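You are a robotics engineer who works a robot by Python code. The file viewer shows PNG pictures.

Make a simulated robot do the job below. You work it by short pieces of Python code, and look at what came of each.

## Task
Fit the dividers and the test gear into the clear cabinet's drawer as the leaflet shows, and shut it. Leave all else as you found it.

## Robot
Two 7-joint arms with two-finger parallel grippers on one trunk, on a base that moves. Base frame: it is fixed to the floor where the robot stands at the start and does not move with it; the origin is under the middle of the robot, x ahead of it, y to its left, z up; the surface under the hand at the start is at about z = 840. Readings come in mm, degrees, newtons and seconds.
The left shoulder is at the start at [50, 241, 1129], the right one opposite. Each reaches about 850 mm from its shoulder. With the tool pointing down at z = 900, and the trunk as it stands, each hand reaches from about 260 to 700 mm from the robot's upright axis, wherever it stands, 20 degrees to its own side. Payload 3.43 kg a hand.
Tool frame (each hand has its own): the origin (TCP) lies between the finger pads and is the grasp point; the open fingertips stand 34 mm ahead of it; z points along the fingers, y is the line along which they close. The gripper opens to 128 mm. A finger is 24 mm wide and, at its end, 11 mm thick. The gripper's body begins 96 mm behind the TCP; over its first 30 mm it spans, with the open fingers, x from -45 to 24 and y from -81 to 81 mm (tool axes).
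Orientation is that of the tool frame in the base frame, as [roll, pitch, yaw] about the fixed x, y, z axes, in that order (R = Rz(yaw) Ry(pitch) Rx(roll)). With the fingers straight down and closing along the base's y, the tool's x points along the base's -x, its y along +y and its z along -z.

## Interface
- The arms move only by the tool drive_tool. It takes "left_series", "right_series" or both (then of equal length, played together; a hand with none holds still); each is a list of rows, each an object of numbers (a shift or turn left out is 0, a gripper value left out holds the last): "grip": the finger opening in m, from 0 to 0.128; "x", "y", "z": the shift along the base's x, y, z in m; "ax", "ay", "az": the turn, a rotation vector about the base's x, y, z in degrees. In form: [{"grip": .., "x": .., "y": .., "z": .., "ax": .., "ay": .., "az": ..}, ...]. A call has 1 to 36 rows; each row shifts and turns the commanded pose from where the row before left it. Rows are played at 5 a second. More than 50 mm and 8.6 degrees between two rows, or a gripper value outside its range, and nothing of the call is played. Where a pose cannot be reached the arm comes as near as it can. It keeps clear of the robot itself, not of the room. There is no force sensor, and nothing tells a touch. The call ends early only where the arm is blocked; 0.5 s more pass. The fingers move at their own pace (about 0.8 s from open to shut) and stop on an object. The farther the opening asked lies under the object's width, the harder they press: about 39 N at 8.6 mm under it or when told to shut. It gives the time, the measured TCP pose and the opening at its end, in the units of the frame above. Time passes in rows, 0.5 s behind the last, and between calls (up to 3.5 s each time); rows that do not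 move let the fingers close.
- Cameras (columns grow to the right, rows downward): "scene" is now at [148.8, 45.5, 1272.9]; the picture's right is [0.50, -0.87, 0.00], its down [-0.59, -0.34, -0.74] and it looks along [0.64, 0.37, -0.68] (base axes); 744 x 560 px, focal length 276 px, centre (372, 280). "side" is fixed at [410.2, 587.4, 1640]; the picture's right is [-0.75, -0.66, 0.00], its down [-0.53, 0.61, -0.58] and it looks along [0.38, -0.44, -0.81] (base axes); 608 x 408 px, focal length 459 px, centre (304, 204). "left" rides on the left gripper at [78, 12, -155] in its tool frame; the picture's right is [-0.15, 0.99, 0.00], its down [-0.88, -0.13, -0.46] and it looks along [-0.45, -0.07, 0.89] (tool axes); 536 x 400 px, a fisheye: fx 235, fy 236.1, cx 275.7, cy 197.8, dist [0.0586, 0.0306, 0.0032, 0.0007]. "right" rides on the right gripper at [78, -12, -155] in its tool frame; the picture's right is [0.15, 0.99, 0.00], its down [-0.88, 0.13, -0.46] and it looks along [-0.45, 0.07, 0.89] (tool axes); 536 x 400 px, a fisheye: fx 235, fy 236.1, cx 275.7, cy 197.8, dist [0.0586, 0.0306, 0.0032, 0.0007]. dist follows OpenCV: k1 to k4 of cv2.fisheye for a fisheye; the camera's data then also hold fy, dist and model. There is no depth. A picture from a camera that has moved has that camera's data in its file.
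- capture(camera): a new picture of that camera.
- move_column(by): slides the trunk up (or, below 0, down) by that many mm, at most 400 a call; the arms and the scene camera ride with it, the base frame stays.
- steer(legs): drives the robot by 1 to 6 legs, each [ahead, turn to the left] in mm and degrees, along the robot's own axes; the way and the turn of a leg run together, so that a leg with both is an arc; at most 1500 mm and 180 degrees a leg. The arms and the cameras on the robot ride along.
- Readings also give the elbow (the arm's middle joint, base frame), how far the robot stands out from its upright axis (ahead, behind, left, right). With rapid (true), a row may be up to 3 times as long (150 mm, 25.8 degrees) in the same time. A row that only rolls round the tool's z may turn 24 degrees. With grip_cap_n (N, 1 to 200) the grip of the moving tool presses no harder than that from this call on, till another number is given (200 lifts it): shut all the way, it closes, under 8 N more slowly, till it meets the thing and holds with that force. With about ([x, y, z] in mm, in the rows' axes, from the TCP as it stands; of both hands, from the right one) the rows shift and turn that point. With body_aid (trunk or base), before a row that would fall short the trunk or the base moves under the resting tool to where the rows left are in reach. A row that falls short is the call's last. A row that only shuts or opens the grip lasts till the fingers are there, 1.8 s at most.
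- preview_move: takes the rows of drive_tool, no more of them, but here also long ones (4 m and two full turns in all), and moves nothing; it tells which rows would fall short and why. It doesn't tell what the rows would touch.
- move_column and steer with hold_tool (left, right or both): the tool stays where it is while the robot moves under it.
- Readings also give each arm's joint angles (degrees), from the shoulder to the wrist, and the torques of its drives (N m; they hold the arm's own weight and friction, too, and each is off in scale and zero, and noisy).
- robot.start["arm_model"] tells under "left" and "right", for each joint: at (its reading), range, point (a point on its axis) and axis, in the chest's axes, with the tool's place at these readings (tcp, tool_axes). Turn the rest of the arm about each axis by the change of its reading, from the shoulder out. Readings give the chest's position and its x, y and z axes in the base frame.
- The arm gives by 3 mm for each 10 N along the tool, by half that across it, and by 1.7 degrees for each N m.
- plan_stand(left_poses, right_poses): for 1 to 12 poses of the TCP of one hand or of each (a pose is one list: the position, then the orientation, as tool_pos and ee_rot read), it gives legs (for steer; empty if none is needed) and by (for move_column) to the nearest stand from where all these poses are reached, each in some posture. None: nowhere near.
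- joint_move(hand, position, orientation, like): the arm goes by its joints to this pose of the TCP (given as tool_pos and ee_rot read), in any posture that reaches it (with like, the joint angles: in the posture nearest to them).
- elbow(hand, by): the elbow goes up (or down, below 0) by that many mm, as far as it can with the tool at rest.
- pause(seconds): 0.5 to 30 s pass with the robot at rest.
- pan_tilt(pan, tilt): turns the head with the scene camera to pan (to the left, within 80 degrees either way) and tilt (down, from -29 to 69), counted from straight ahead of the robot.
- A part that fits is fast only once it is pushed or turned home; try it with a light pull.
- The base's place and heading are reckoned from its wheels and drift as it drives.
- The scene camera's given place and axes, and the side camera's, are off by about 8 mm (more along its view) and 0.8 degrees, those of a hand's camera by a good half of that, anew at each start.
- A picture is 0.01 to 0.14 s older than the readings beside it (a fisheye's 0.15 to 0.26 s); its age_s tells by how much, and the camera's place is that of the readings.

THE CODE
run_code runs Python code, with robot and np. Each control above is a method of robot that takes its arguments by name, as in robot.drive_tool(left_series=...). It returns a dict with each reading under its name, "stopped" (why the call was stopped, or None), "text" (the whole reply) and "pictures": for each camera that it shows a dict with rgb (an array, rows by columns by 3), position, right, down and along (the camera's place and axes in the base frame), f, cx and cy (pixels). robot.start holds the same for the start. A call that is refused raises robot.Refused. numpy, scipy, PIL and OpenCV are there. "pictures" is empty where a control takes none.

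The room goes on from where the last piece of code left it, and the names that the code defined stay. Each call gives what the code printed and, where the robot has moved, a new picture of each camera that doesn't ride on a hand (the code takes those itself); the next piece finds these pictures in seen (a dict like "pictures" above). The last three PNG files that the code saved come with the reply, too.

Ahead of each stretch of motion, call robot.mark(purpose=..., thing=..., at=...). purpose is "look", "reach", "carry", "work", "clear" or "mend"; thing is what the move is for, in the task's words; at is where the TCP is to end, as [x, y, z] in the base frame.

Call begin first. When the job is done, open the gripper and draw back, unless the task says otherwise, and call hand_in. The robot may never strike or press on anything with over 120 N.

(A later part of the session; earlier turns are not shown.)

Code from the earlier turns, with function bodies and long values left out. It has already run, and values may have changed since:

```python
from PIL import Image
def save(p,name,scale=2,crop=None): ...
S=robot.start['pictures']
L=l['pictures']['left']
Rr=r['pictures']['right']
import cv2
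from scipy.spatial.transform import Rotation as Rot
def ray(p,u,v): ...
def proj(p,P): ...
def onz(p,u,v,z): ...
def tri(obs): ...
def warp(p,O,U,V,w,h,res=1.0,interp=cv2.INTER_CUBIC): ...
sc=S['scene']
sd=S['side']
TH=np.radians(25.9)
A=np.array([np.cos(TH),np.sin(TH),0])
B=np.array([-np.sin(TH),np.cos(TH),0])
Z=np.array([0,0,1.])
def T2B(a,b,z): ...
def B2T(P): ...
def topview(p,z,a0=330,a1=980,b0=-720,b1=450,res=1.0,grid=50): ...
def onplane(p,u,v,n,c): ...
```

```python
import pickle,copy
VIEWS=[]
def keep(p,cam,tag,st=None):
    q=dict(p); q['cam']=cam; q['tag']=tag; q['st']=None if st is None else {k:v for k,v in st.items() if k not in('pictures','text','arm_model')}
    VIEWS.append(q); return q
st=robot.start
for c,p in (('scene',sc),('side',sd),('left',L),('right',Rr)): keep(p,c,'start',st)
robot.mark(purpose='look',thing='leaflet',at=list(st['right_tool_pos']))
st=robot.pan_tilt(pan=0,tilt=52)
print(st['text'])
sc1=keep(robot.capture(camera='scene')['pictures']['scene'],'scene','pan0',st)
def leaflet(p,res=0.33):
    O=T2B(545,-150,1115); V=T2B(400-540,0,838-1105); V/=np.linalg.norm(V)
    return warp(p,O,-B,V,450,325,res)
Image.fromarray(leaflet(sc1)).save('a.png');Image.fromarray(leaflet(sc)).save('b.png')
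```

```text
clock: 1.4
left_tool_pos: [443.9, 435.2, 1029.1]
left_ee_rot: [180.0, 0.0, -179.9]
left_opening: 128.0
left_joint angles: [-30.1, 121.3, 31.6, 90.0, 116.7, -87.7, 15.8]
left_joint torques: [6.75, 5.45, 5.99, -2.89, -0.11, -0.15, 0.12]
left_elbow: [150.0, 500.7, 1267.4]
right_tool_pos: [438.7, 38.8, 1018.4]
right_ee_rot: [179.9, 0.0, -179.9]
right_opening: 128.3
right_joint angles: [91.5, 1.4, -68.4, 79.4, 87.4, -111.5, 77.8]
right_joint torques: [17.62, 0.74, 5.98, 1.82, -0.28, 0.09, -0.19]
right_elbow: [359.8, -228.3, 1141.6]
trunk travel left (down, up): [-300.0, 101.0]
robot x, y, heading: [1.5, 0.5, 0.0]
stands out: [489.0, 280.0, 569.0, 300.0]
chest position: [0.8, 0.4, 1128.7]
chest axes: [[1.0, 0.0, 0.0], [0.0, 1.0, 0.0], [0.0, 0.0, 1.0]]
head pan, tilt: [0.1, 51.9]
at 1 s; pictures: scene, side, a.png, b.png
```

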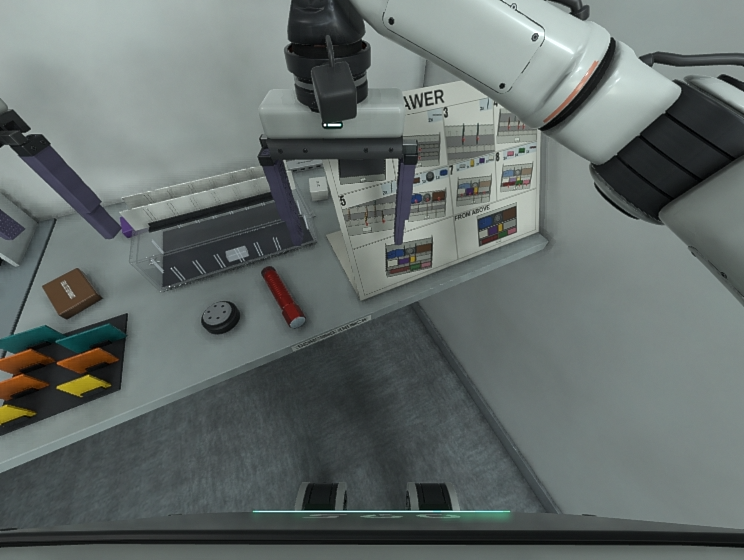

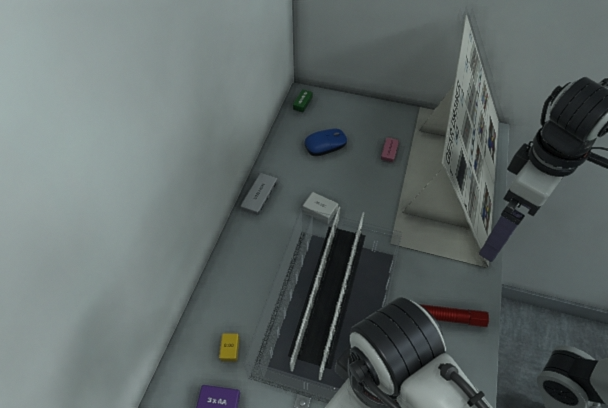

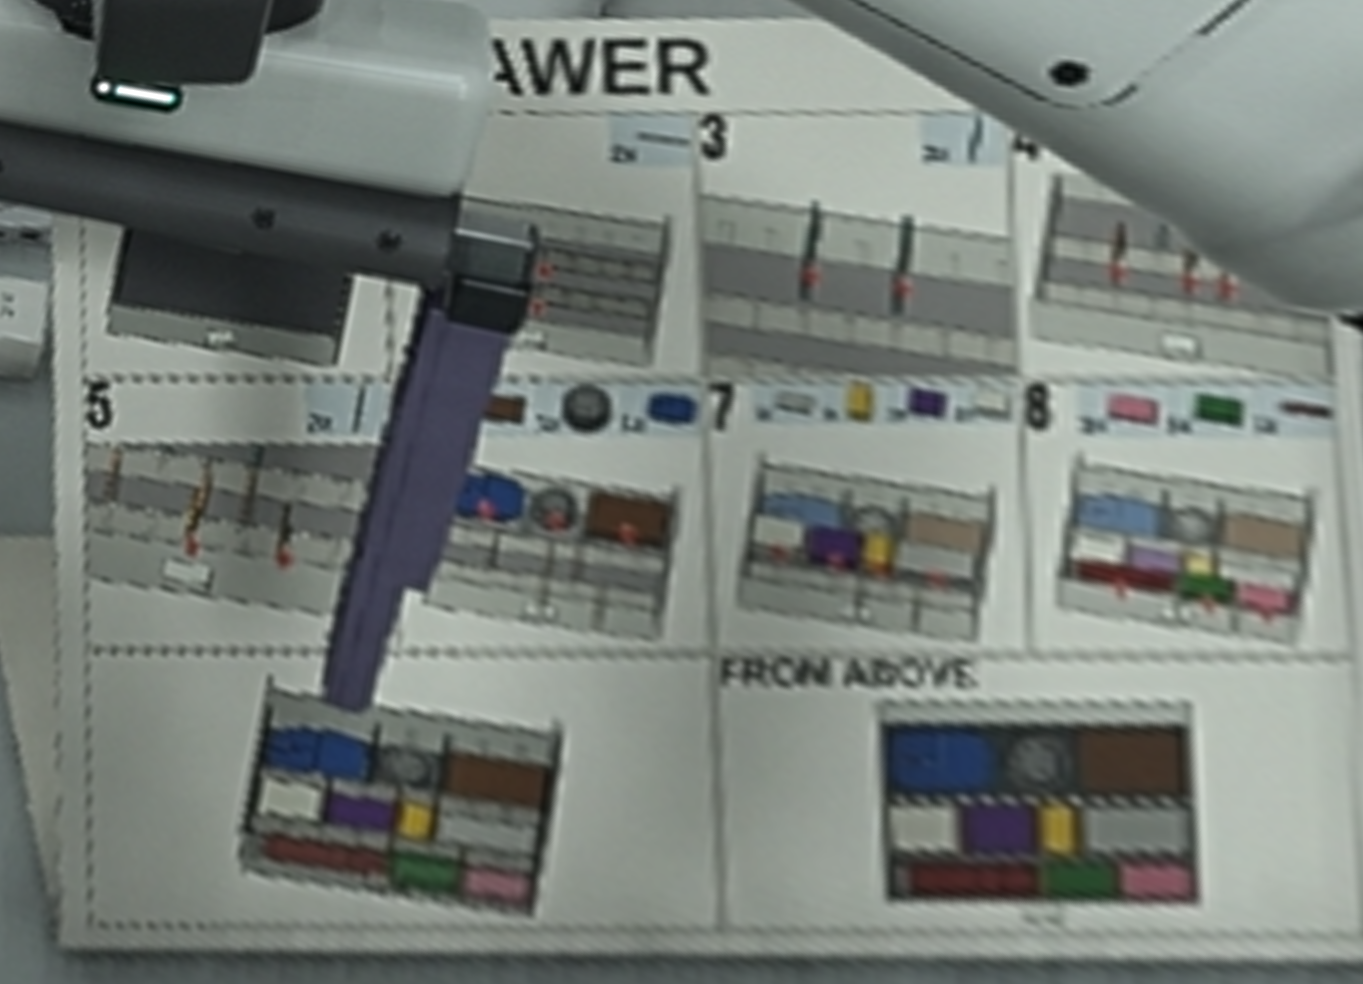

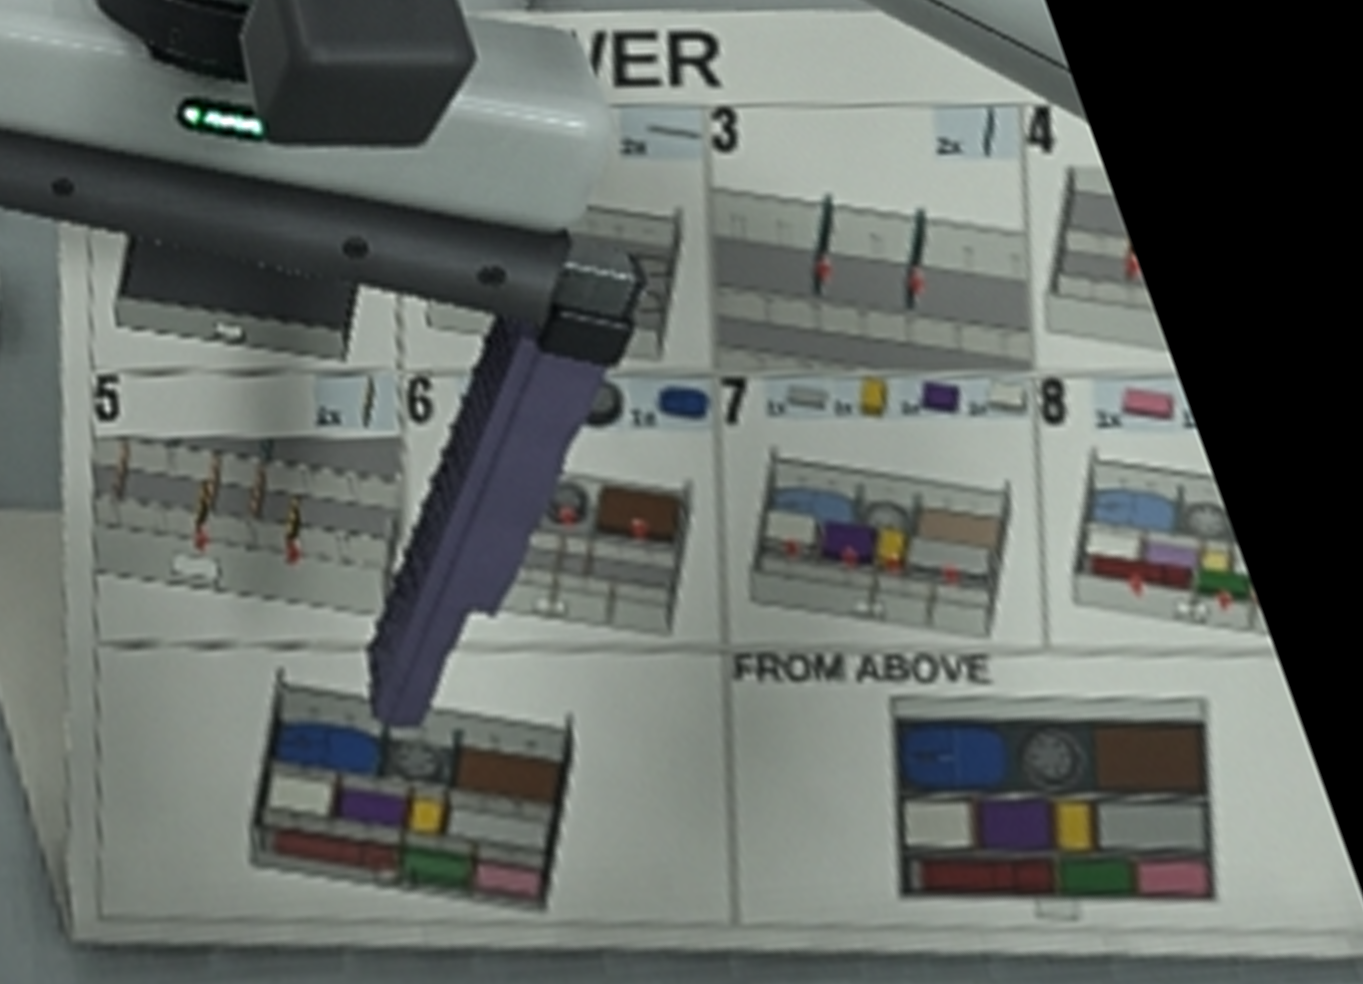

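```python
AM=robot.start['arm_model']
R0=np.diag([-1.,1,-1])
def Rz(d): return Rot.from_euler('z',d,degrees=True).as_matrix()
def Ry(d): return Rot.from_euler('y',d,degrees=True).as_matrix()
def Rx(d): return Rot.from_euler('x',d,degrees=True).as_matrix()
def eul2R(e): return Rot.from_euler('xyz',e,degrees=True).as_matrix()
def R2eul(R): return Rot.from_matrix(R).as_euler('xyz',degrees=True)
def fk(h,q):
    m=AM[h]; Rm=np.eye(3); t=np.zeros(3); pts=[]
    for i in range(7):
        p=np.array(m['point'][i]); ax=np.array(m['axis'][i]); ax=ax/np.linalg.norm(ax)
        pts.append(Rm@p+t)
        Ri=Rot.from_rotvec(ax*np.radians(q[i]-m['at'][i])).as_matrix()
        t=t+Rm@(p-Ri@p); Rm=Rm@Ri
    return Rm@np.array(m['tcp'])+t, Rm@np.array(m['tool_axes']).T, np.array(pts)
def rows_to(p0,Ra,wps,maxd=45.,maxa=8.,grip0=None):
    """wps: list of dict(p,R,g,n); straight segments"""
    rows=[];p=np.array(p0,float);R=Ra;g=grip0
    for w in wps:
        p1=np.array(w.get('p',p),float);R1=w.get('R',R)
        rv=Rot.from_matrix(R1@R.T).as_rotvec(degrees=True)
        n=max(1,int(np.ceil(np.linalg.norm(p1-p)/w.get('v',maxd))),int(np.ceil(np.linalg.norm(rv)/maxa)),w.get('n',1))
        for i in range(n):
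            d=(p1-p)/n/1000; r=dict(x=d[0],y=d[1],z=d[2],ax=rv[0]/n,ay=rv[1]/n,az=rv[2]/n)
            if 'g' in w: r['grip']=w['g']/1000
            rows.append({k:float(v) for k,v in r.items()})
        p,R=p1,R1
    return rows
def pv(h,wps):
    p0=st[h+'_tool_pos'];Ra=eul2R(st[h+'_ee_rot'])
    rows=rows_to(p0,Ra,wps,maxd=400,maxa=45)
    r=robot.preview_move(**{h+'_series':rows})
    return r['text']
adv=140
# reach tests as seen from a stand square to the table
for name,wps in dict(
  handle=[dict(p=[570-adv,180,1000]),dict(p=[570-adv,130,890])],
  long2=[dict(p=[600-adv,250,1030],R=Rz(-90)@R0),dict(p=[712-adv,20,985]),dict(p=[712-adv,20,1030])],
  rack=[dict(p=[425-adv,350,1000],R=Rz(-90)@R0),dict(p=[425-adv,350,890])],
  rack2=[dict(p=[425-adv,260,1000],R=Rz(-90)@R0),dict(p=[425-adv,260,890])],
  ).items():
    print(name,pv('left',wps))
O=T2B(375,60,850)
Image.fromarray(warp(sc1,O,-B,-Z,300,50,0.25)).save('a.png')
Image.fromarray(warp(sc,O,-B,-Z,300,50,0.25)).save('b.png')
```

```text
handle left hand would fall short: row 2 (row 2: the arm would meet the other arm; short by 54.0 mm and 0.0 degrees; the last pose is in reach with the trunk moved by -100.0 mm; with body_aid the robot looks for a place from which the rows are in reach)
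long2 left hand would fall short: row 4, 5 (row 4: joint 1, 2 at its end (1 is at the shoulder); short by 168.0 mm and 0.0 degrees; another posture of the arm reaches the last pose; with body_aid the robot looks for a place from which the rows are in reach)
rack every row is in reach
rack2 every row is in reach
at 1 s; pictures: scene, side, a.png, b.png
```

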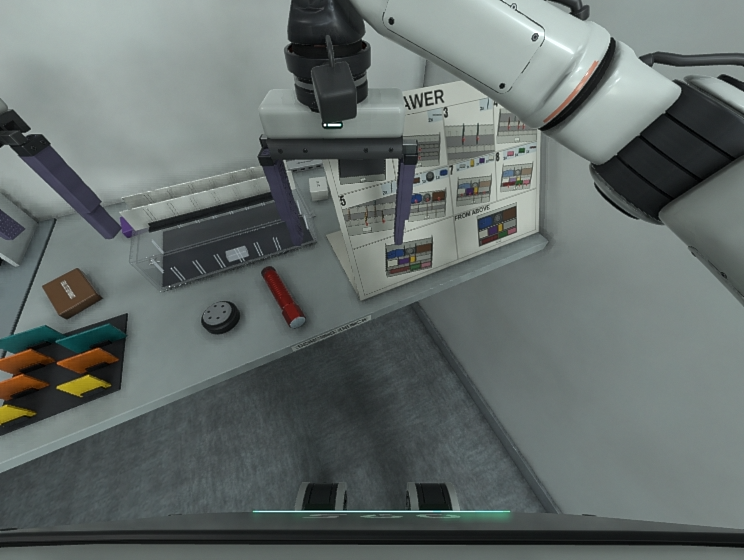

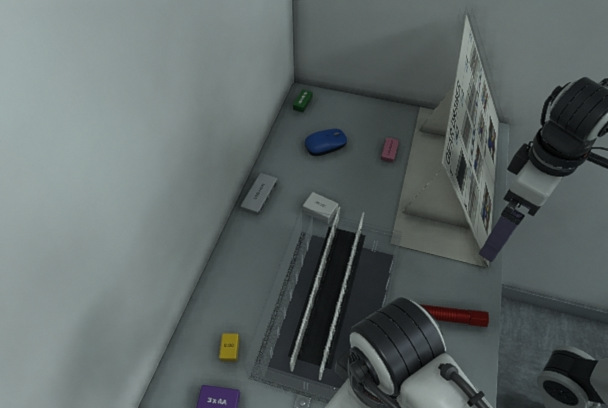

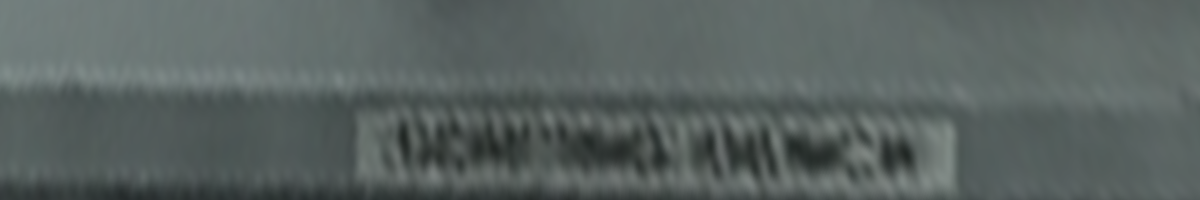

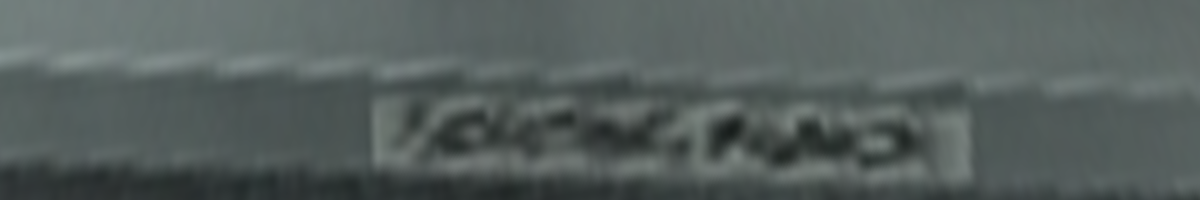

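```python
def pose(p,R): return [float(x) for x in p]+[float(x) for x in R2eul(R)]
def ps(h,p,R):
    try:
        r=robot.plan_stand(**{h+'_poses':[pose(p,R)]})
    except robot.Refused as e: return str(e)
    return r['text'].replace('\n',' ')
for x in (200,230,260):
  for y,phi in ((0,0),(0,-90),(0,180),(100,0),(100,-90)):
    print(x,y,phi,ps('left',[x,y,900],Rz(phi)@R0))
for x in (620,640,660):
    print(x,ps('left',[x,240,870],Rz(0)@R0))
```

```text
200 0 0 legs: [[-75.0, 0.0]] by: 0.0
200 0 -90 legs: [[-75.0, 0.0]] by: 0.0
200 0 180 legs: [] by: 0.0
200 100 0 legs: [[-75.0, 0.0]] by: 0.0
200 100 -90 legs: [[-75.0, 0.0]] by: 0.0
230 0 0 legs: [[-75.0, 0.0]] by: 0.0
230 0 -90 legs: [] by: 0.0
230 0 180 legs: [] by: 0.0
230 100 0 legs: [[-75.0, 0.0]] by: 0.0
230 100 -90 legs: [] by: 0.0
260 0 0 legs: [] by: 0.0
260 0 -90 legs: [] by: 0.0
260 0 180 legs: [] by: 0.0
260 100 0 legs: [] by: 0.0
260 100 -90 legs: [] by: 0.0
620 legs: [[75.0, 0.0]] by: 0.0
640 legs: [[150.0, 0.0]] by: 0.0
660 legs: [[150.0, 0.0]] by: 0.0
at 1 s; pictures: scene, side
```

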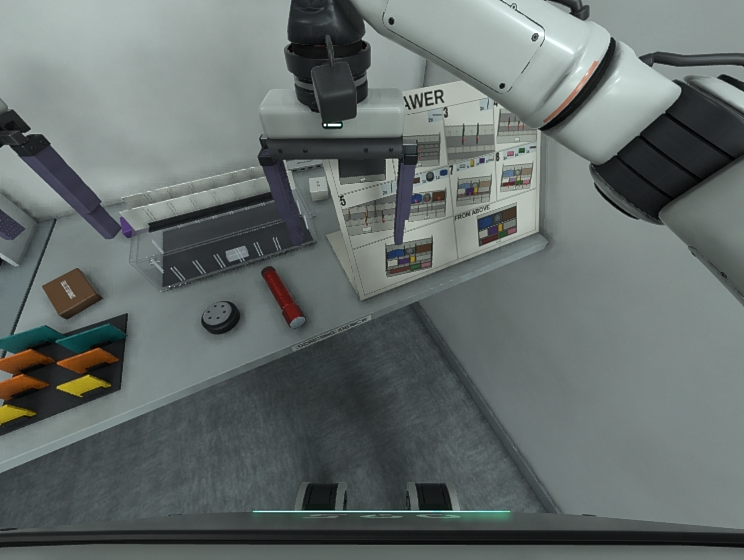

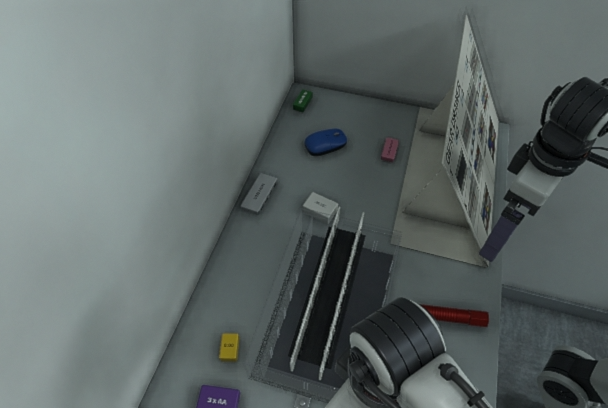

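```python
def snap(tag,cams=('scene','side','left','right')):
    out={}
    for c in cams:
        out[c]=keep(robot.capture(camera=c)['pictures'][c],c,tag,st)
    return out
def show(s=None):
    s=s or st
    print('stopped',s['stopped'],'clock',s['clock'])
    for h in('left','right'):
        print(h,'T',np.round(B2T(s[h+'_tool_pos']),1),s[h+'_ee_rot'],'open',s[h+'_opening'],'q',s[h+'_joint angles'],'elb',np.round(B2T(s[h+'_elbow'])))
    print('base',s['robot x, y, heading'],'chest',s['chest position'],s['trunk travel left (down, up)'])
robot.mark(purpose='reach',thing='test gear lying in front of the drawer',at=list(T2B(564,32,1110)))
st=robot.move_column(by=90); show()
v_up=snap('up')
st=robot.steer(legs=[[20,25.9],[105,0]]); show(); print(st['text'])
vA=snap('standA')
save(vA['left'],'a.png',2);save(vA['right'],'b.png',2)
```

```text
stopped None clock 3.0
left T [ 589.9  199.1 1118.2] [180.0, 0.0, -179.9] open 128.0 q [-29.9, 121.3, 31.3, 90.0, 116.8, -87.6, 15.8] elb [ 356.  383. 1356.]
right T [ 411.6 -157.2 1106.8] [179.9, 0.0, 180.0] open 128.3 q [91.6, 1.4, -68.5, 79.3, 87.5, -111.5, 77.8] elb [ 222. -364. 1234.]
base [1.5, 0.5, 0.0] chest [-0.4, -0.9, 1217.8] [-390.0, 11.0]
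stopped None clock 5.8
left T [ 567.   433.6 1118.3] [180.0, -0.1, -153.9] open 128.0 q [-29.9, 121.5, 31.4, 89.9, 116.9, -87.7, 15.7] elb [ 271.  496. 1358.]
right T [ 562.2   34.8 1107.4] [-179.9, 0.0, -154.1] open 128.3 q [91.6, 1.4, -68.4, 79.3, 87.5, -111.6, 77.8] elb [ 485. -235. 1235.]
base [113.7, 47.8, 25.9] chest [112.3, 49.9, 1218.4] [-389.0, 12.0]
clock: 5.8
left_tool_pos: [320.7, 637.7, 1118.3]
left_ee_rot: [180.0, -0.1, -153.9]
left_opening: 128.0
left_joint angles: [-29.9, 121.5, 31.4, 89.9, 116.9, -87.7, 15.7]
left_joint torques: [6.84, 5.44, 6.08, -3.05, -0.08, -0.15, 0.1]
left_elbow: [27.1, 564.8, 1358.3]
right_tool_pos: [490.5, 276.9, 1107.4]
right_ee_rot: [-179.9, 0.0, -154.1]
right_opening: 128.3
right_joint angles: [91.6, 1.4, -68.4, 79.3, 87.5, -111.6, 77.8]
right_joint torques: [17.93, 1.26, 5.83, 1.6, -0.27, 0.13, -0.22]
right_elbow: [538.4, 0.6, 1234.8]
trunk travel left (down, up): [-389.0, 12.0]
robot x, y, heading: [113.7, 47.8, 25.9]
stands out: [489.0, 280.0, 568.0, 300.0]
chest position: [112.3, 49.9, 1218.4]
chest axes: [[0.8994, 0.4371, -0.0006], [-0.4371, 0.8994, -0.0001], [0.0005, 0.0003, 1.0]]
head pan, tilt: [0.1, 51.9]
at 6 s; pictures: scene, side, a.png, b.png
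```

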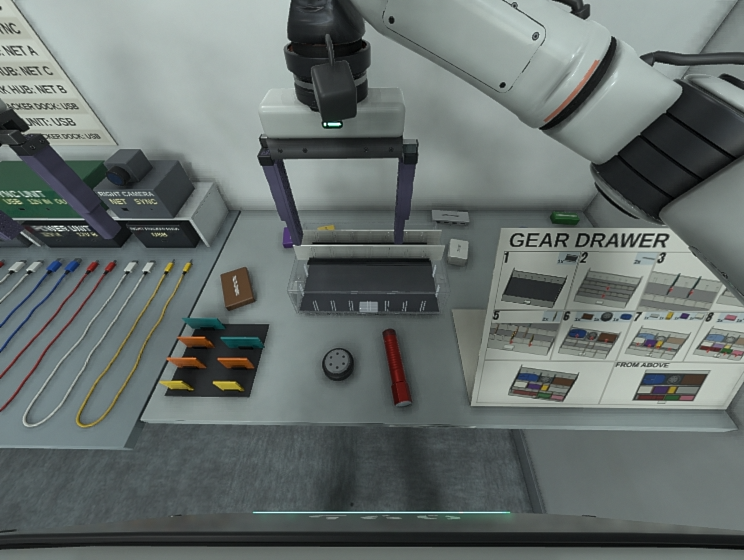

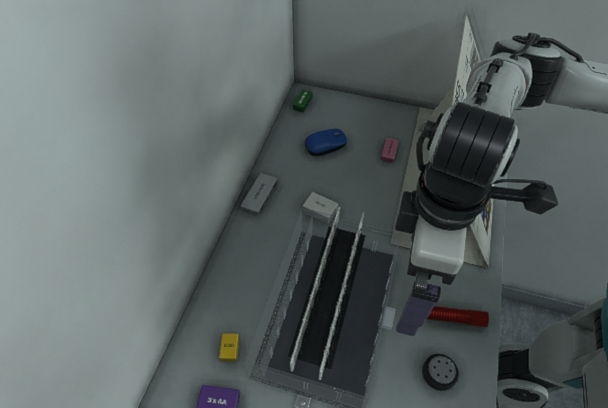

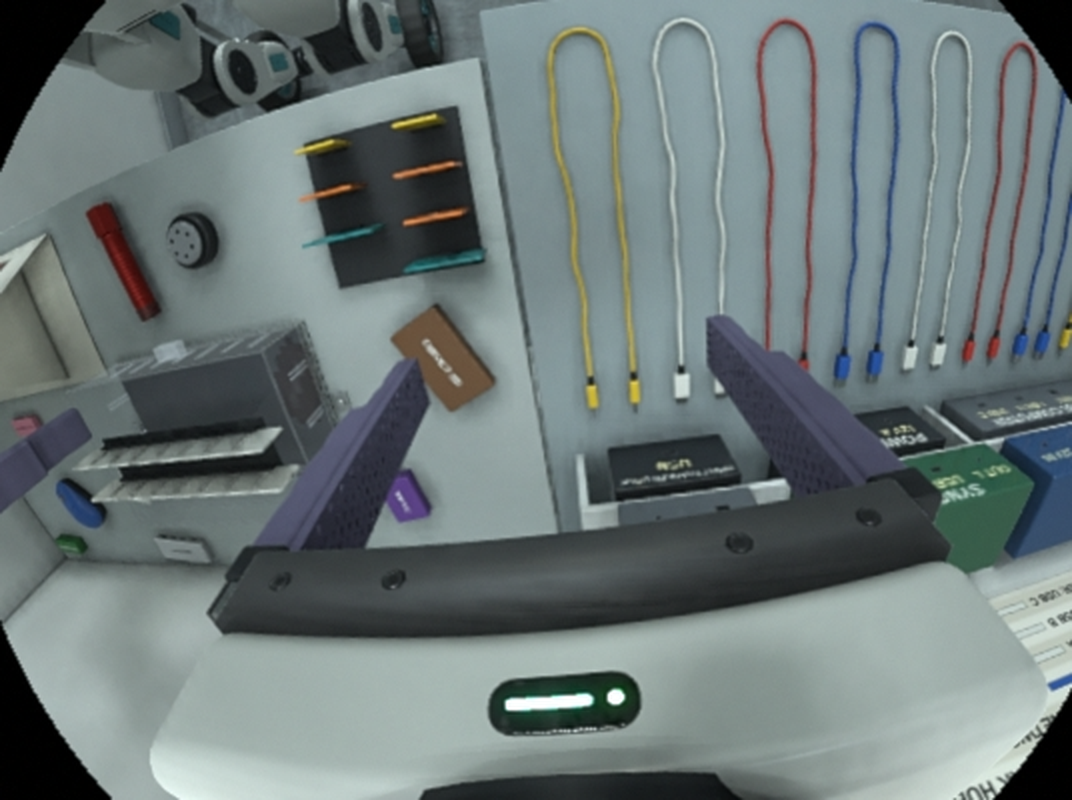

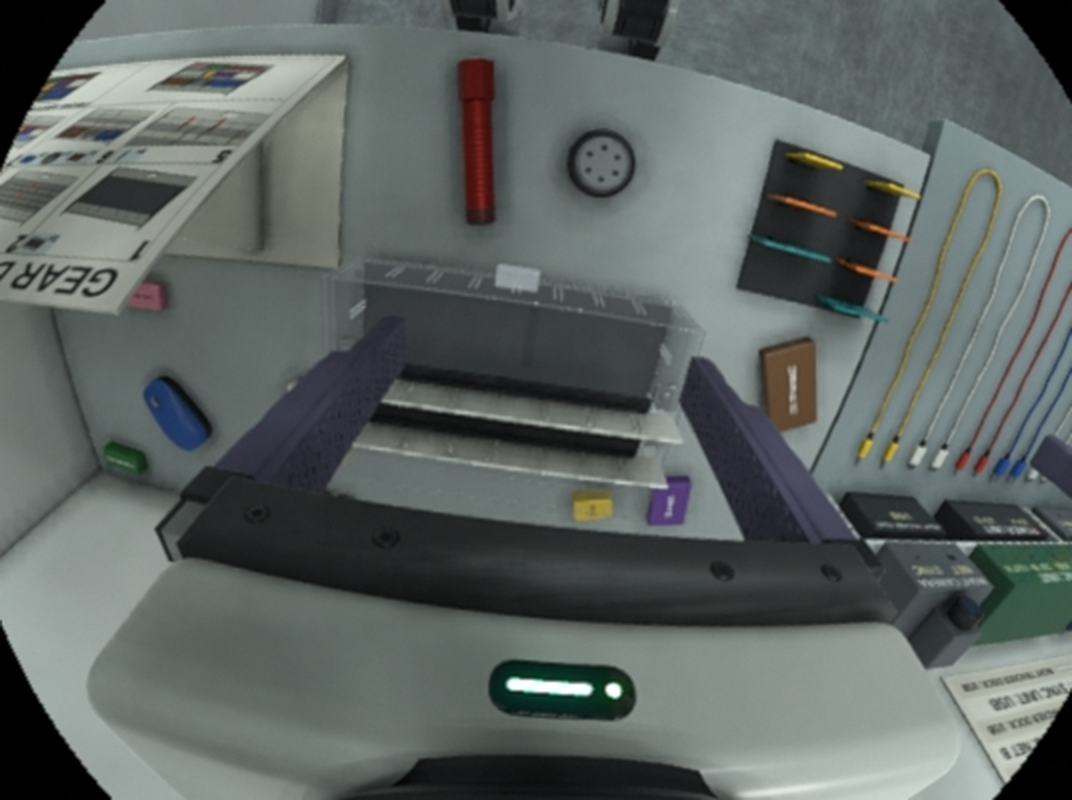

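```python
src=r'''
import numpy as np, cv2
from PIL import Image
from scipy.spatial.transform import Rotation as Rot
from scipy.optimize import least_squares
from scipy.ndimage import map_coordinates
TH=np.radians(25.9)
MBT=np.array([[np.cos(TH),np.sin(TH),0],[-np.sin(TH),np.cos(TH),0],[0,0,1.]])  # base->table
def rv2R(v):
    return cv2.Rodrigues(np.asarray(v,float))[0]
def cdir(p,uv):
    uv=np.atleast_2d(np.asarray(uv,float))
    x=(uv[:,0]-p['cx'])/p['f']; y=(uv[:,1]-p['cy'])/p.get('fy',p['f'])
    if p.get('model')=='fisheye':
        td=np.hypot(x,y); th=td.copy(); k=p['dist']
        for i in range(12):
            t2=th*th
            th-=(th*(1+k[0]*t2+k[1]*t2**2+k[2]*t2**3+k[3]*t2**4)-td)/(1+3*k[0]*t2+5*k[1]*t2**2+7*k[2]*t2**3+9*k[3]*t2**4)
        s=np.sin(th)/np.maximum(td,1e-9)
        d=np.stack([x*s,y*s,np.cos(th)],-1)
    else: d=np.stack([x,y,np.ones_like(x)],-1)
    return d/np.linalg.norm(d,axis=-1,keepdims=True)
def cproj(p,d):
    x,y,z=d[...,0],d[...,1],d[...,2]
    if p.get('model')=='fisheye':
        r=np.hypot(x,y); th=np.arctan2(r,z); k=p['dist']; t2=th*th
        s=th*(1+k[0]*t2+k[1]*t2**2+k[2]*t2**3+k[3]*t2**4)/np.maximum(r,1e-9)
        return np.stack([p['cx']+p['f']*x*s,p['cy']+p['fy']*y*s],-1)
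    z=np.where(z>1e-3,z,1e-3)
    return np.stack([p['cx']+p['f']*x/z,p['cy']+p['f']*y/z],-1)
'''
open('vis.py','w').write(src); exec(src)
PAR={c:np.zeros(6) for c in('scene','side','left','right')}
PAR['stand0']=np.zeros(3); PAR['stand1']=np.zeros(3)
for i,v in enumerate(VIEWS):
    v['id']=i; v['stand']=1 if v['tag']=='standA' else 0
STAND=1
def campose(v,P=None):
    P=P or PAR
    if 'R0' not in v:
        R=np.stack([v['right'],v['down'],v['along']],1); u,s,vt=np.linalg.svd(R); v['R0']=MBT@u@vt; v['C0']=MBT@np.array(v['position'])
    c=P[v['cam']]; e=P.get('v%d'%v['id'])
    if e is not None: c=c+e
    C=v['C0']+v['R0']@c[:3]; R=v['R0']@rv2R(np.radians(c[3:]))
    if v['cam']!='side':
        s=P['stand%d'%v['stand']]
        if s.any():
            Q=rv2R([0,0,np.radians(s[2])]); o=np.array([500.,0,0]); C=Q@(C-o)+o+[s[0],s[1],0]; R=Q@R
    return C,R
def pj(v,X,P=None):
    C,R=campose(v,P); return cproj(v,(np.asarray(X,float)-C)@R)
def bp(v,uv,axis,val,P=None):
    C,R=campose(v,P); d=cdir(v,uv)@R.T
    return np.squeeze(C+d*((val-C[axis])/d[:,axis])[:,None])
def tri2(obs):
    M=np.zeros((3,3));b=np.zeros(3)
    for v,u,w in obs:
        C,R=campose(v); d=R@cdir(v,[u,w])[0]; m=np.eye(3)-np.outer(d,d); M+=m;b+=m@C
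    X=np.linalg.solve(M,b); return X,[np.round(pj(v,X)-[u,w],1).tolist() for v,u,w in obs]
def keep(p,cam,tag,st=None):
    q=dict(p); q['cam']=cam; q['tag']=tag; q['st']=None if st is None else {k:v for k,v in st.items() if k not in('pictures','text','arm_model')}
    q['id']=len(VIEWS); q['stand']=STAND; VIEWS.append(q); return q
def warp2(v,O,U,V,w,h,res=1.0):
    uu,vv=np.meshgrid(np.arange(int(round(w/res)))*res,np.arange(int(round(h/res)))*res)
    X=np.array(O,float)+uu[...,None]*np.array(U,float)+vv[...,None]*np.array(V,float)
    q=pj(v,X).astype(np.float32)
    return cv2.remap(np.asarray(v['rgb']).astype(np.uint8),q[...,0],q[...,1],cv2.INTER_CUBIC)
def top(v,z,a0,a1,b0,b1,res=0.5,grid=20,gain=None):
    im=warp2(v,[a1,b1,z],[0,-1,0],[-1,0,0],b1-b0,a1-a0,res).copy()
    if gain: im=np.clip((im.astype(float)-gain[0])*255/(gain[1]-gain[0]),0,255).astype(np.uint8)
    if grid:
        ov=im.copy()
        for a in range(int(np.ceil(a0/grid))*grid,int(a1)+1,grid):
            y=int(round((a1-a)/res)); cv2.line(ov,(0,y),(im.shape[1],y),(255,255,0),1)
            for I in(im,ov): cv2.putText(I,str(a),(2,y-2),0,0.4,(255,0,0),1)
        for b in range(int(np.ceil(b0/grid))*grid,int(b1)+1,grid):
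            x=int(round((b1-b)/res)); cv2.line(ov,(x,0),(x,im.shape[0]),(255,255,0),1)
            for I in(im,ov): cv2.putText(I,str(b),(x+2,12),0,0.4,(255,0,0),1)
        im=cv2.addWeighted(im,0.85,ov,0.15,0)
    return im
def sv(im,n): Image.fromarray(im).save(n)
for v in VIEWS: print(v['id'],v['cam'],v['tag'],np.round(campose(v)[0]))
d=np.array([-140,0,-267.]);d/=np.linalg.norm(d)
sv(warp2(vA['scene'],[545,-150,1115],[0,-1,0],d,450,325,0.36),'a.png')
sv(warp2(vA['right'],[545,-150,1115],[0,-1,0],d,250,325,0.4),'b.png')
```

```text
0 scene start [ 154.  -24. 1273.]
1 side start [ 626.  349. 1640.]
2 left start [ 526.  242. 1183.]
3 right start [ 337. -134. 1172.]
4 scene pan0 [ 136.  -66. 1259.]
5 scene up [ 137.  -66. 1348.]
6 side up [ 626.  349. 1640.]
7 left up [ 525.  244. 1271.]
8 right up [ 338. -135. 1262.]
9 scene standA [ 275.   -3. 1348.]
10 side standA [ 626.  349. 1640.]
11 left standA [ 490.  443. 1272.]
12 right standA [ 486.   23. 1262.]
at 6 s; pictures: a.png, b.png
```

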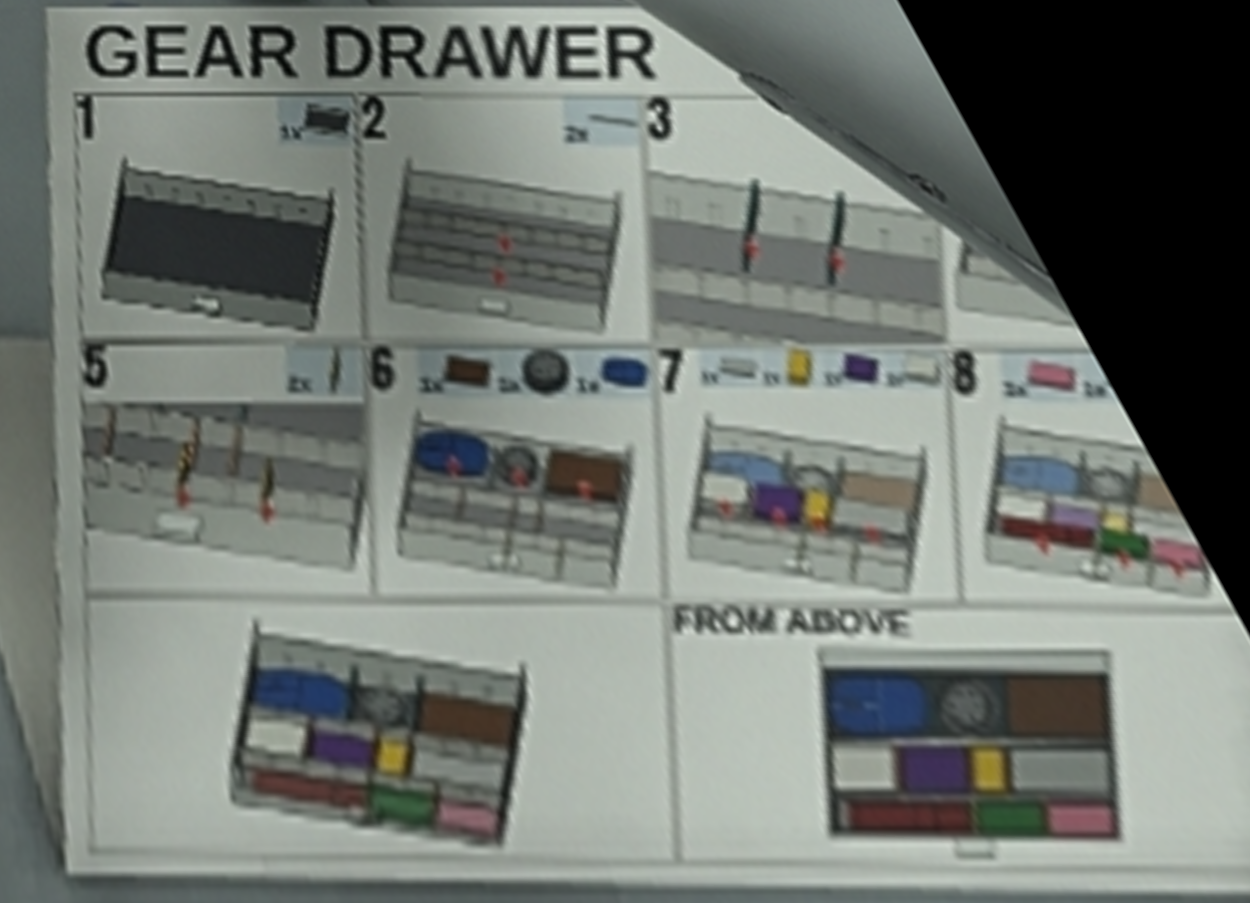

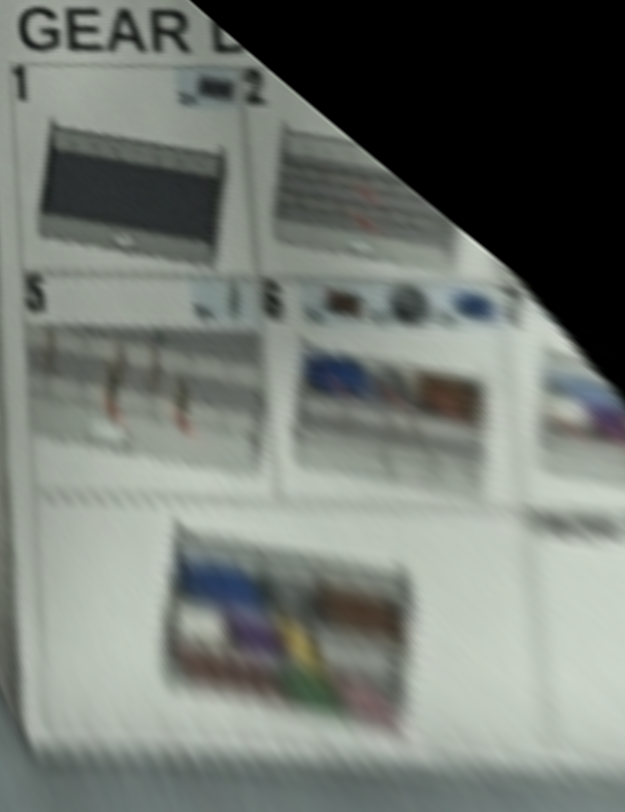

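```python
PTS={ 'matBR':{0:(278,296.75),2:(276.5,115),3:(487.5,165.5),9:(269.5,324.5),11:(170,144),12:(368.5,143.5)},
'matFR':{0:(251.5,354.25),2:(218.5,31.5),3:(490.5,88.5),9:(252.5,396.5),11:(152,70.5),12:(388.5,70)},
'matFL':{0:(173,348.25),9:(165.5,396),11:(229,53)},
'puck':{0:(340,325.75),2:(157,130),3:(426.5,143),10:(442,369),9:(337.5,360),11:(92.5,120),12:(301.5,81),4:(219,314)},
'lBL':{0:(456,294),2:(132.5,243),3:(299,239),10:(390.8,243.2),9:(453.5,309.5),11:(53.5,186),12:(170,134)},
'lFL':{0:(471.75,375.25),2:(69,176.5),3:(268,135),10:(488.8,266.8),9:(472,406),11:(23.5,117.5),12:(173.5,27.5)},
'purple':{2:(353,240.5),10:(217.2,401.2),11:(202,249),12:(335,252)},
'drive':{0:(252,263.75),2:(361,136),3:(519,198.5),9:(238,285),11:(221.5,181.5),12:(396.5,195)},
'yellow':{10:(228.8,345.2),12:(296.5,254.5)},
'pink':{2:(98.5,293.5),10:(390,147.6)},
'green':{10:(303.2,98),9:(565,214.5),11:(34,273),12:(61,229.5)},
'hub':{10:(259.6,191.2),9:(450,214),11:(90.5,275)},
'white':{10:(320.4,204),9:(458,248),0:(464,243.5)}}
PRI={'scene':(np.zeros(6),np.array([8,8,12,.8,.8,.8])),'side':(np.zeros(6),np.array([10,10,14,1,1,1.])),
 'left':(np.zeros(6),np.array([4,4,6,.5,.5,.5])),'right':(np.zeros(6),np.array([4,4,6,.5,.5,.5])),'stand0':(np.zeros(3),np.array([5,5,.7]))}
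def solve(keys,resfun,loss='soft_l1',verbose=True,nfev=40):
    sz=[len(PAR[k]) for k in keys]; off=np.r_[0,np.cumsum(sz)]
    def unpack(x):
        P=dict(PAR)
        for i,k in enumerate(keys): P[k]=x[off[i]:off[i+1]]
        return P
    def f(x):
        P=unpack(x); r=np.concatenate(resfun(P))
        if loss=='soft_l1': r=np.sign(r)*np.sqrt(2*(np.sqrt(1+r*r)-1))
        elif loss=='cauchy': r=np.sign(r)*np.sqrt(2*np.log1p(r*r/2))
        return np.concatenate([r]+[(P[k]-PRI[k][0])/PRI[k][1] for k in keys if k in PRI])
    x0=np.concatenate([PAR[k] for k in keys]).astype(float)
    s=least_squares(f,x0,method='lm' ,max_nfev=nfev*len(x0),diff_step=None,x_scale=1.0)
    P=unpack(s.x)
    try: sd_=np.sqrt(np.diag(np.linalg.inv(s.jac.T@s.jac)))
    except Exception: sd_=np.zeros(len(x0))
    for i,k in enumerate(keys):
        PAR[k]=P[k].copy()
        if verbose and not(k[0]=='v' and k[1].isdigit()): print(k,np.round(P[k],2),'+-',np.round(sd_[off[i]:off[i+1]],2))
    return s
for n,o in PTS.items(): PAR['p_'+n]=tri2([(VIEWS[i],u-.5,w-.5) for i,(u,w) in o.items()])[0]
def res_pts(P,sig=0.6):
    return [(pj(VIEWS[i],P['p_'+n],P)-(np.array(uv)-.5))/sig for n,o in PTS.items() for i,uv in o.items()]
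s=solve(['scene','side','left','right','stand0']+['p_'+n for n in PTS],res_pts)
print(np.sqrt(np.mean(np.concatenate(res_pts(PAR,1))**2)))
```

```text
scene [-4.58 -0.07  6.17 -0.31 -0.17  0.59] +- [3.05 3.62 3.03 0.32 0.33 0.24]
side [-2.66 -4.04  3.5   0.22 -0.33 -0.36] +- [6.47 5.45 4.78 0.33 0.4  0.31]
left [-1.31 -2.22 -1.08 -0.19 -0.21 -0.14] +- [3.07 2.6  3.45 0.27 0.22 0.24]
right [ 2.79  0.91 -3.84  0.19 -0.2   0.25] +- [2.13 2.62 3.37 0.28 0.24 0.24]
stand0 [-0.46 -0.44  0.08] +- [1.1  0.69 0.11]
p_matBR [558.59 216.93 836.57] +- [2.26 2.32 4.31]
p_matFR [415.55 218.86 836.35] +- [1.73 2.04 4.14]
p_matFL [418.14 368.35 837.76] +- [2.17 2.57 4.45]
p_puck [470.46  65.65 858.23] +- [1.8  1.94 4.06]
p_lBL [ 591.19 -169.24  835.17] +- [2.66 2.92 4.59]
p_lFL [ 398.86 -165.4   837.94] +- [2.15 2.39 4.41]
p_purple [815.26 211.96 847.47] +- [3.82 3.15 5.1 ]
p_drive [649.71 306.11 851.03] +- [2.88 2.78 4.55]
p_yellow [829.52 121.62 850.98] +- [3.96 3.23 5.6 ]
p_pink [ 637.07 -424.43  840.73] +- [3.67 7.42 6.72]
p_green [ 876.44 -520.98  854.63] +- [5.42 7.06 6.39]
p_hub [ 887.31 -211.19  851.48] +- [4.59 4.61 5.77]
p_white [ 750.96 -208.07  858.54] +- [3.62 3.96 5.11]
0.5646731227252786
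at 6 s; pictures: none, as the robot has not moved
```

```python
PAR['zt']=np.array([835.])
BOX={}  # name -> options ; PAR[name]=[a,b,yaw,La,Lb,h]
def addbox(n,p,z0=None,sig=None,**o):
    PAR[n]=np.array(p,float); BOX[n]=dict(z0=z0,**o)
    PRI[n]=(np.array(p,float),np.array(sig if sig is not None else [20,20,10,15,15,10.],float))
EDG=[(0,1,(4,2)),(1,2,(4,1)),(2,3,(4,3)),(3,0,(4,0)),(4,5,(5,2)),(5,6,(5,1)),(6,7,(5,3)),(7,4,(5,0)),(0,4,(0,2)),(1,5,(1,2)),(2,6,(1,3)),(3,7,(0,3))]
SG=np.array([[-1,-1,0],[1,-1,0],[1,1,0],[-1,1,0],[-1,-1,1],[1,-1,1],[1,1,1],[-1,1,1]],float)
def corners(n,P=None):
    P=P or PAR; p=P[n]; z0=BOX[n]['z0']
    z0=P['zt'][0] if z0 is None else (P[z0][0] if isinstance(z0,str) else z0)
    c,s=np.cos(np.radians(p[2])),np.sin(np.radians(p[2])); Q=np.array([[c,-s,0],[s,c,0],[0,0,1]])
    return (SG*[p[3]/2,p[4]/2,p[5]])@Q.T+[p[0],p[1],z0]
def facing(X,C):
    cen=X.mean(0); F=[(0,3,4,7),(1,2,5,6),(0,1,4,5),(2,3,6,7),(0,1,2,3),(4,5,6,7)]
    return [((X[list(f)].mean(0)-cen)@(C-X[list(f)].mean(0)))>0 for f in F]
def samp(v,xy):
    if 'fl' not in v: v['fl']=np.asarray(v['rgb']).astype(np.float32)
    xy=np.asarray(xy,np.float32); sh=xy.shape[:-1]; q=xy.reshape(-1,1,2)
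    if 'sp' not in v:
        from scipy.ndimage import spline_filter
        v['sp']=[spline_filter(v['fl'][...,c].astype(float),3) for c in range(3)]
    return np.stack([map_coordinates(v['sp'][c],[q[:,0,1],q[:,0,0]],order=3,prefilter=False,mode='nearest') for c in range(3)],-1).reshape(sh+(3,))
def inimg(v,uv,m=4):
    H,W=v['rgb'].shape[:2]; ok=(uv[...,0]>m)&(uv[...,0]<W-1-m)&(uv[...,1]>m)&(uv[...,1]<H-1-m)
    if v.get('model')=='fisheye': ok&=np.hypot(uv[...,0]-v['cx'],uv[...,1]-v['cy'])<280
    return ok
def find_edges(v,X0,X1,out,w=2.0,step=2.0,trim=0.12,test=None,ming=6):
    a,b=pj(v,X0),pj(v,X1); Lp=np.linalg.norm(a-b); n=int(min(25,Lp*(1-2*trim)/step))
    if n<2: return np.zeros((0,2))
    t=np.linspace(trim,1-trim,n)[:,None]; X=X0+(X1-X0)*t; uv=pj(v,X); tg=pj(v,X+(X1-X0)*1e-3)-uv; tg/=np.linalg.norm(tg,axis=1,keepdims=True)
    nr=np.stack([-tg[:,1],tg[:,0]],1); nr*=np.sign(((uv-out)*nr).sum(1))[:,None]
    s=np.arange(-w-2.5,w+2.51,0.125)
    pr=sum(samp(v,uv[:,None]+nr[:,None]*s[None,:,None]+tg[:,None]*k) for k in(-.7,0,.7))/3
    g=np.linalg.norm(pr[:,4:]-pr[:,:-4],axis=2)*2; sg=s[2:-2]; res=[]
    ok=inimg(v,uv)
    for i in range(n):
        if not ok[i]: continue
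        m=np.abs(sg)<=w; j=np.argmax(np.where(m,g[i],-1))
        if g[i,j]<ming or abs(sg[j])>=w-0.01: continue
        ww=np.clip(g[i,j-12:j+13]-0.5*g[i,j],0,None); e=(ww*sg[j-12:j+13]).sum()/ww.sum()
        if test is not None and not test(pr[i,j+2-14],pr[i,j+2+16]): continue
        res.append(uv[i]+nr[i]*e)
    return np.array(res).reshape(-1,2)
def sat(c): return (c.max()-c.min())/max(c.max(),1)
def istable(c): return sat(c)<0.2 and c.mean()>55 and c[1]>=c[0]-2
TEST={'mat':lambda i,o: istable(o) and sat(i)<0.3 and i.mean()<0.7*o.mean(),
 'drive':lambda i,o: istable(o) and i[0]>i[2]*1.15,
 'purple':lambda i,o: istable(o) and i[2]>i[1]*1.45 and i[0]>i[1]*1.15,
 'yellow':lambda i,o: istable(o) and i[0]>i[2]*1.4,
 'pink':lambda i,o: istable(o) and i[0]>i[1]*1.15,
 'green':lambda i,o: istable(o) and i[1]>i[0]*1.35,
 'white':lambda i,o: istable(o) and sat(i)<0.2 and i.mean()>1.1*o.mean(),
 'hub':lambda i,o: istable(o) and sat(i)<0.2 and i.mean()>1.1*o.mean()}
MEAS={}
def measure(n,vid,w=2.0,edges=None,test=None):
    v=VIEWS[vid]; X=corners(n); C,R=campose(v); F=facing(X,C); out=pj(v,X.mean(0)); L_=[]
    for k,(i,j,(f1,f2)) in enumerate(EDG):
        if (edges is None and F[f1]!=F[f2]) or (edges is not None and k in edges):
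            uv=find_edges(v,X[i],X[j],out,w,test=test or TEST.get(BOX[n].get('t',n)))
            if len(uv)>=2: L_.append((i,j,uv,cdir(v,uv)))
    MEAS[(n,vid)]=L_; return sum(len(x[2]) for x in L_)
def res_box(P,sig=0.35,only=None):
    out=[];cp={};cc={}
    for (n,vid),L_ in MEAS.items():
        if only is not None and n not in only: continue
        if vid not in cp: cp[vid]=campose(VIEWS[vid],P)
        if n not in cc: cc[n]=corners(n,P)
        C,R=cp[vid]; X=(cc[n]-C)@R; f=VIEWS[vid]['f']
        for i,j,uv,d in L_:
            a,b=X[i],X[j]; nn=np.array([a[1]*b[2]-a[2]*b[1],a[2]*b[0]-a[0]*b[2],a[0]*b[1]-a[1]*b[0]]); nn/=np.sqrt(nn@nn)
            out.append(d@nn*f/sig/max(1,(len(d)/6)**.5))
    return out
def overlay(vid,names,scale=5,pad=12,crop=None,pts=True,gain=None):
    v=VIEWS[vid]
    if crop is None:
        q=np.concatenate([pj(v,corners(n)) for n in names]); crop=(int(q[:,0].min()-pad),int(q[:,1].min()-pad),int(q[:,0].max()+pad),int(q[:,1].max()+pad))
    im=np.array(Image.fromarray(np.asarray(v['rgb']).astype(np.uint8)).crop(crop).resize(((crop[2]-crop[0])*scale,(crop[3]-crop[1])*scale),Image.BICUBIC))
    if gain: im=np.clip((im.astype(float)-gain[0])*255/(gain[1]-gain[0]),0,255).astype(np.uint8)
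    tf=lambda q:np.round(((q+.5-np.array(crop[:2]))*scale-.5)*16).astype(np.int32)
    for n in names:
        X=corners(n); F=facing(X,campose(v)[0])
        for i,j,(f1,f2) in EDG:
            if F[f1] or F[f2]: cv2.polylines(im,[tf(pj(v,X[i]+(X[j]-X[i])*np.linspace(0,1,12)[:,None]))],False,(255,0,0),1,cv2.LINE_AA,4)
        if pts:
            for i,j,uv,d in MEAS.get((n,vid),[]):
                for q in tf(uv): cv2.circle(im,tuple(int(x) for x in q),20,(0,255,0),-1,cv2.LINE_AA,4)
    return im
def sheet(ims,W=1500):
    rows=[];cur=[];x=0
    for im in ims:
        if x+im.shape[1]>W and cur: rows.append(cur);cur=[];x=0
        cur.append(im);x+=im.shape[1]+4
    rows.append(cur); H=sum(max(i.shape[0] for i in r)+4 for r in rows); Wm=max(sum(i.shape[1]+4 for i in r) for r in rows)
    o=np.full((H,Wm,3),255,np.uint8);y=0
    for r in rows:
        x=0
        for i in r: o[y:y+i.shape[0],x:x+i.shape[1]]=i;x+=i.shape[1]+4
        y+=max(i.shape[0] for i in r)+4
    return o
addbox('mat',[488,292.5,0.3,143,150,2],sig=[10,10,3,10,10,1])
addbox('drive',[650,306,25,98,58,16]);addbox('purple',[815,212,6,64,46,16]);addbox('yellow',[829.5,121.6,14,29,42,15])
addbox('white',[751,-208,-14,60,41,26]);addbox('hub',[887,-211,-4,42,98,13]);addbox('pink',[637,-408,1,29,62,14]);addbox('green',[876,-521,-1,28,62,20])
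VIS={'mat':[0,2,3,4,5,7,8,9,11,12],'drive':[0,2,3,4,5,7,8,9,11,12],'purple':[2,7,10,11,12],'yellow':[10,12],'white':[0,9,10],'hub':[9,10,11],'pink':[2,7,10],'green':[9,10,11,12]}
for it,w in enumerate((3,2,1.5)):
    for n,l_ in VIS.items():
        for i in l_: measure(n,i,w)
    s=solve(['scene','side','left','right','stand0','zt']+list(VIS)+['p_'+n for n in ('puck','lBL','lFL')],lambda P:res_box(P)+[(pj(VIEWS[i],P['p_'+n],P)-(np.array(uv)-.5))/0.8 for n in('puck','lBL','lFL') for i,uv in PTS[n].items()],loss='cauchy',verbose=it==2)
r=np.concatenate(res_box(PAR,1));print(len(r),np.median(abs(r)))
sv(sheet([overlay(i,[n],4,6) for n,l_ in VIS.items() for i in l_ if (n not in('mat','drive') or i in(2,9,11,12))]),'a.png')
```

```text
scene [-3.13 -2.75  3.68 -0.22 -0.32  0.25] +- [1.23 2.52 2.33 0.1  0.15 0.17]
side [12.66 -1.39  5.87  0.51 -0.92 -0.25] +- [5.35 4.98 2.92 0.27 0.34 0.25]
left [-8.78 -8.59 -5.56 -0.95  0.02  0.14] +- [1.55 1.94 2.78 0.08 0.11 0.19]
right [ 5.86  1.16 -9.11  0.25 -0.2   0.03] +- [1.44 1.94 2.73 0.11 0.11 0.19]
stand0 [ 1.25  1.87 -0.14] +- [0.62 0.3  0.05]
zt [844.81] +- [3.2]
mat [485.83 289.99  -1.06 141.79 147.18   1.85] +- [0.8  1.47 0.24 0.37 0.4  0.36]
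drive [643.86 303.94  24.84  97.82  57.06  14.9 ] +- [1.03 1.88 0.27 0.37 0.23 0.4 ]
purple [805.56 210.11   8.36  59.01  41.93  18.97] +- [1.25 2.35 0.46 0.55 0.36 0.71]
yellow [819.93 122.75  15.43  25.94  41.67  20.6 ] +- [1.25 2.4  0.86 0.63 0.48 0.95]
white [ 745.02 -204.16  -14.25   59.3    40.1    25.26] +- [1.74 2.31 0.62 1.05 0.58 0.79]
hub [ 887.22 -210.2    -7.3    26.81   95.63   14.75] +- [2.11 2.89 0.96 2.4  1.46 1.76]
pink [ 630.14 -410.11   -0.75   26.21   62.65   12.9 ] +- [2.34 2.78 1.28 1.22 3.95 2.27]
green [ 871.48 -516.4    -7.19   26.12   61.45    9.92] +- [2.96 3.18 1.25 2.29 1.54 2.44]
p_puck [467.9   66.84 866.42] +- [0.99 1.52 3.45]
p_lBL [ 587.58 -164.23  846.15] +- [1.78 2.09 3.64]
p_lFL [ 398.   -162.37  846.12] +- [1.51 1.73 3.78]
1464 0.1145236420709438
at 6 s; pictures: a.png
```

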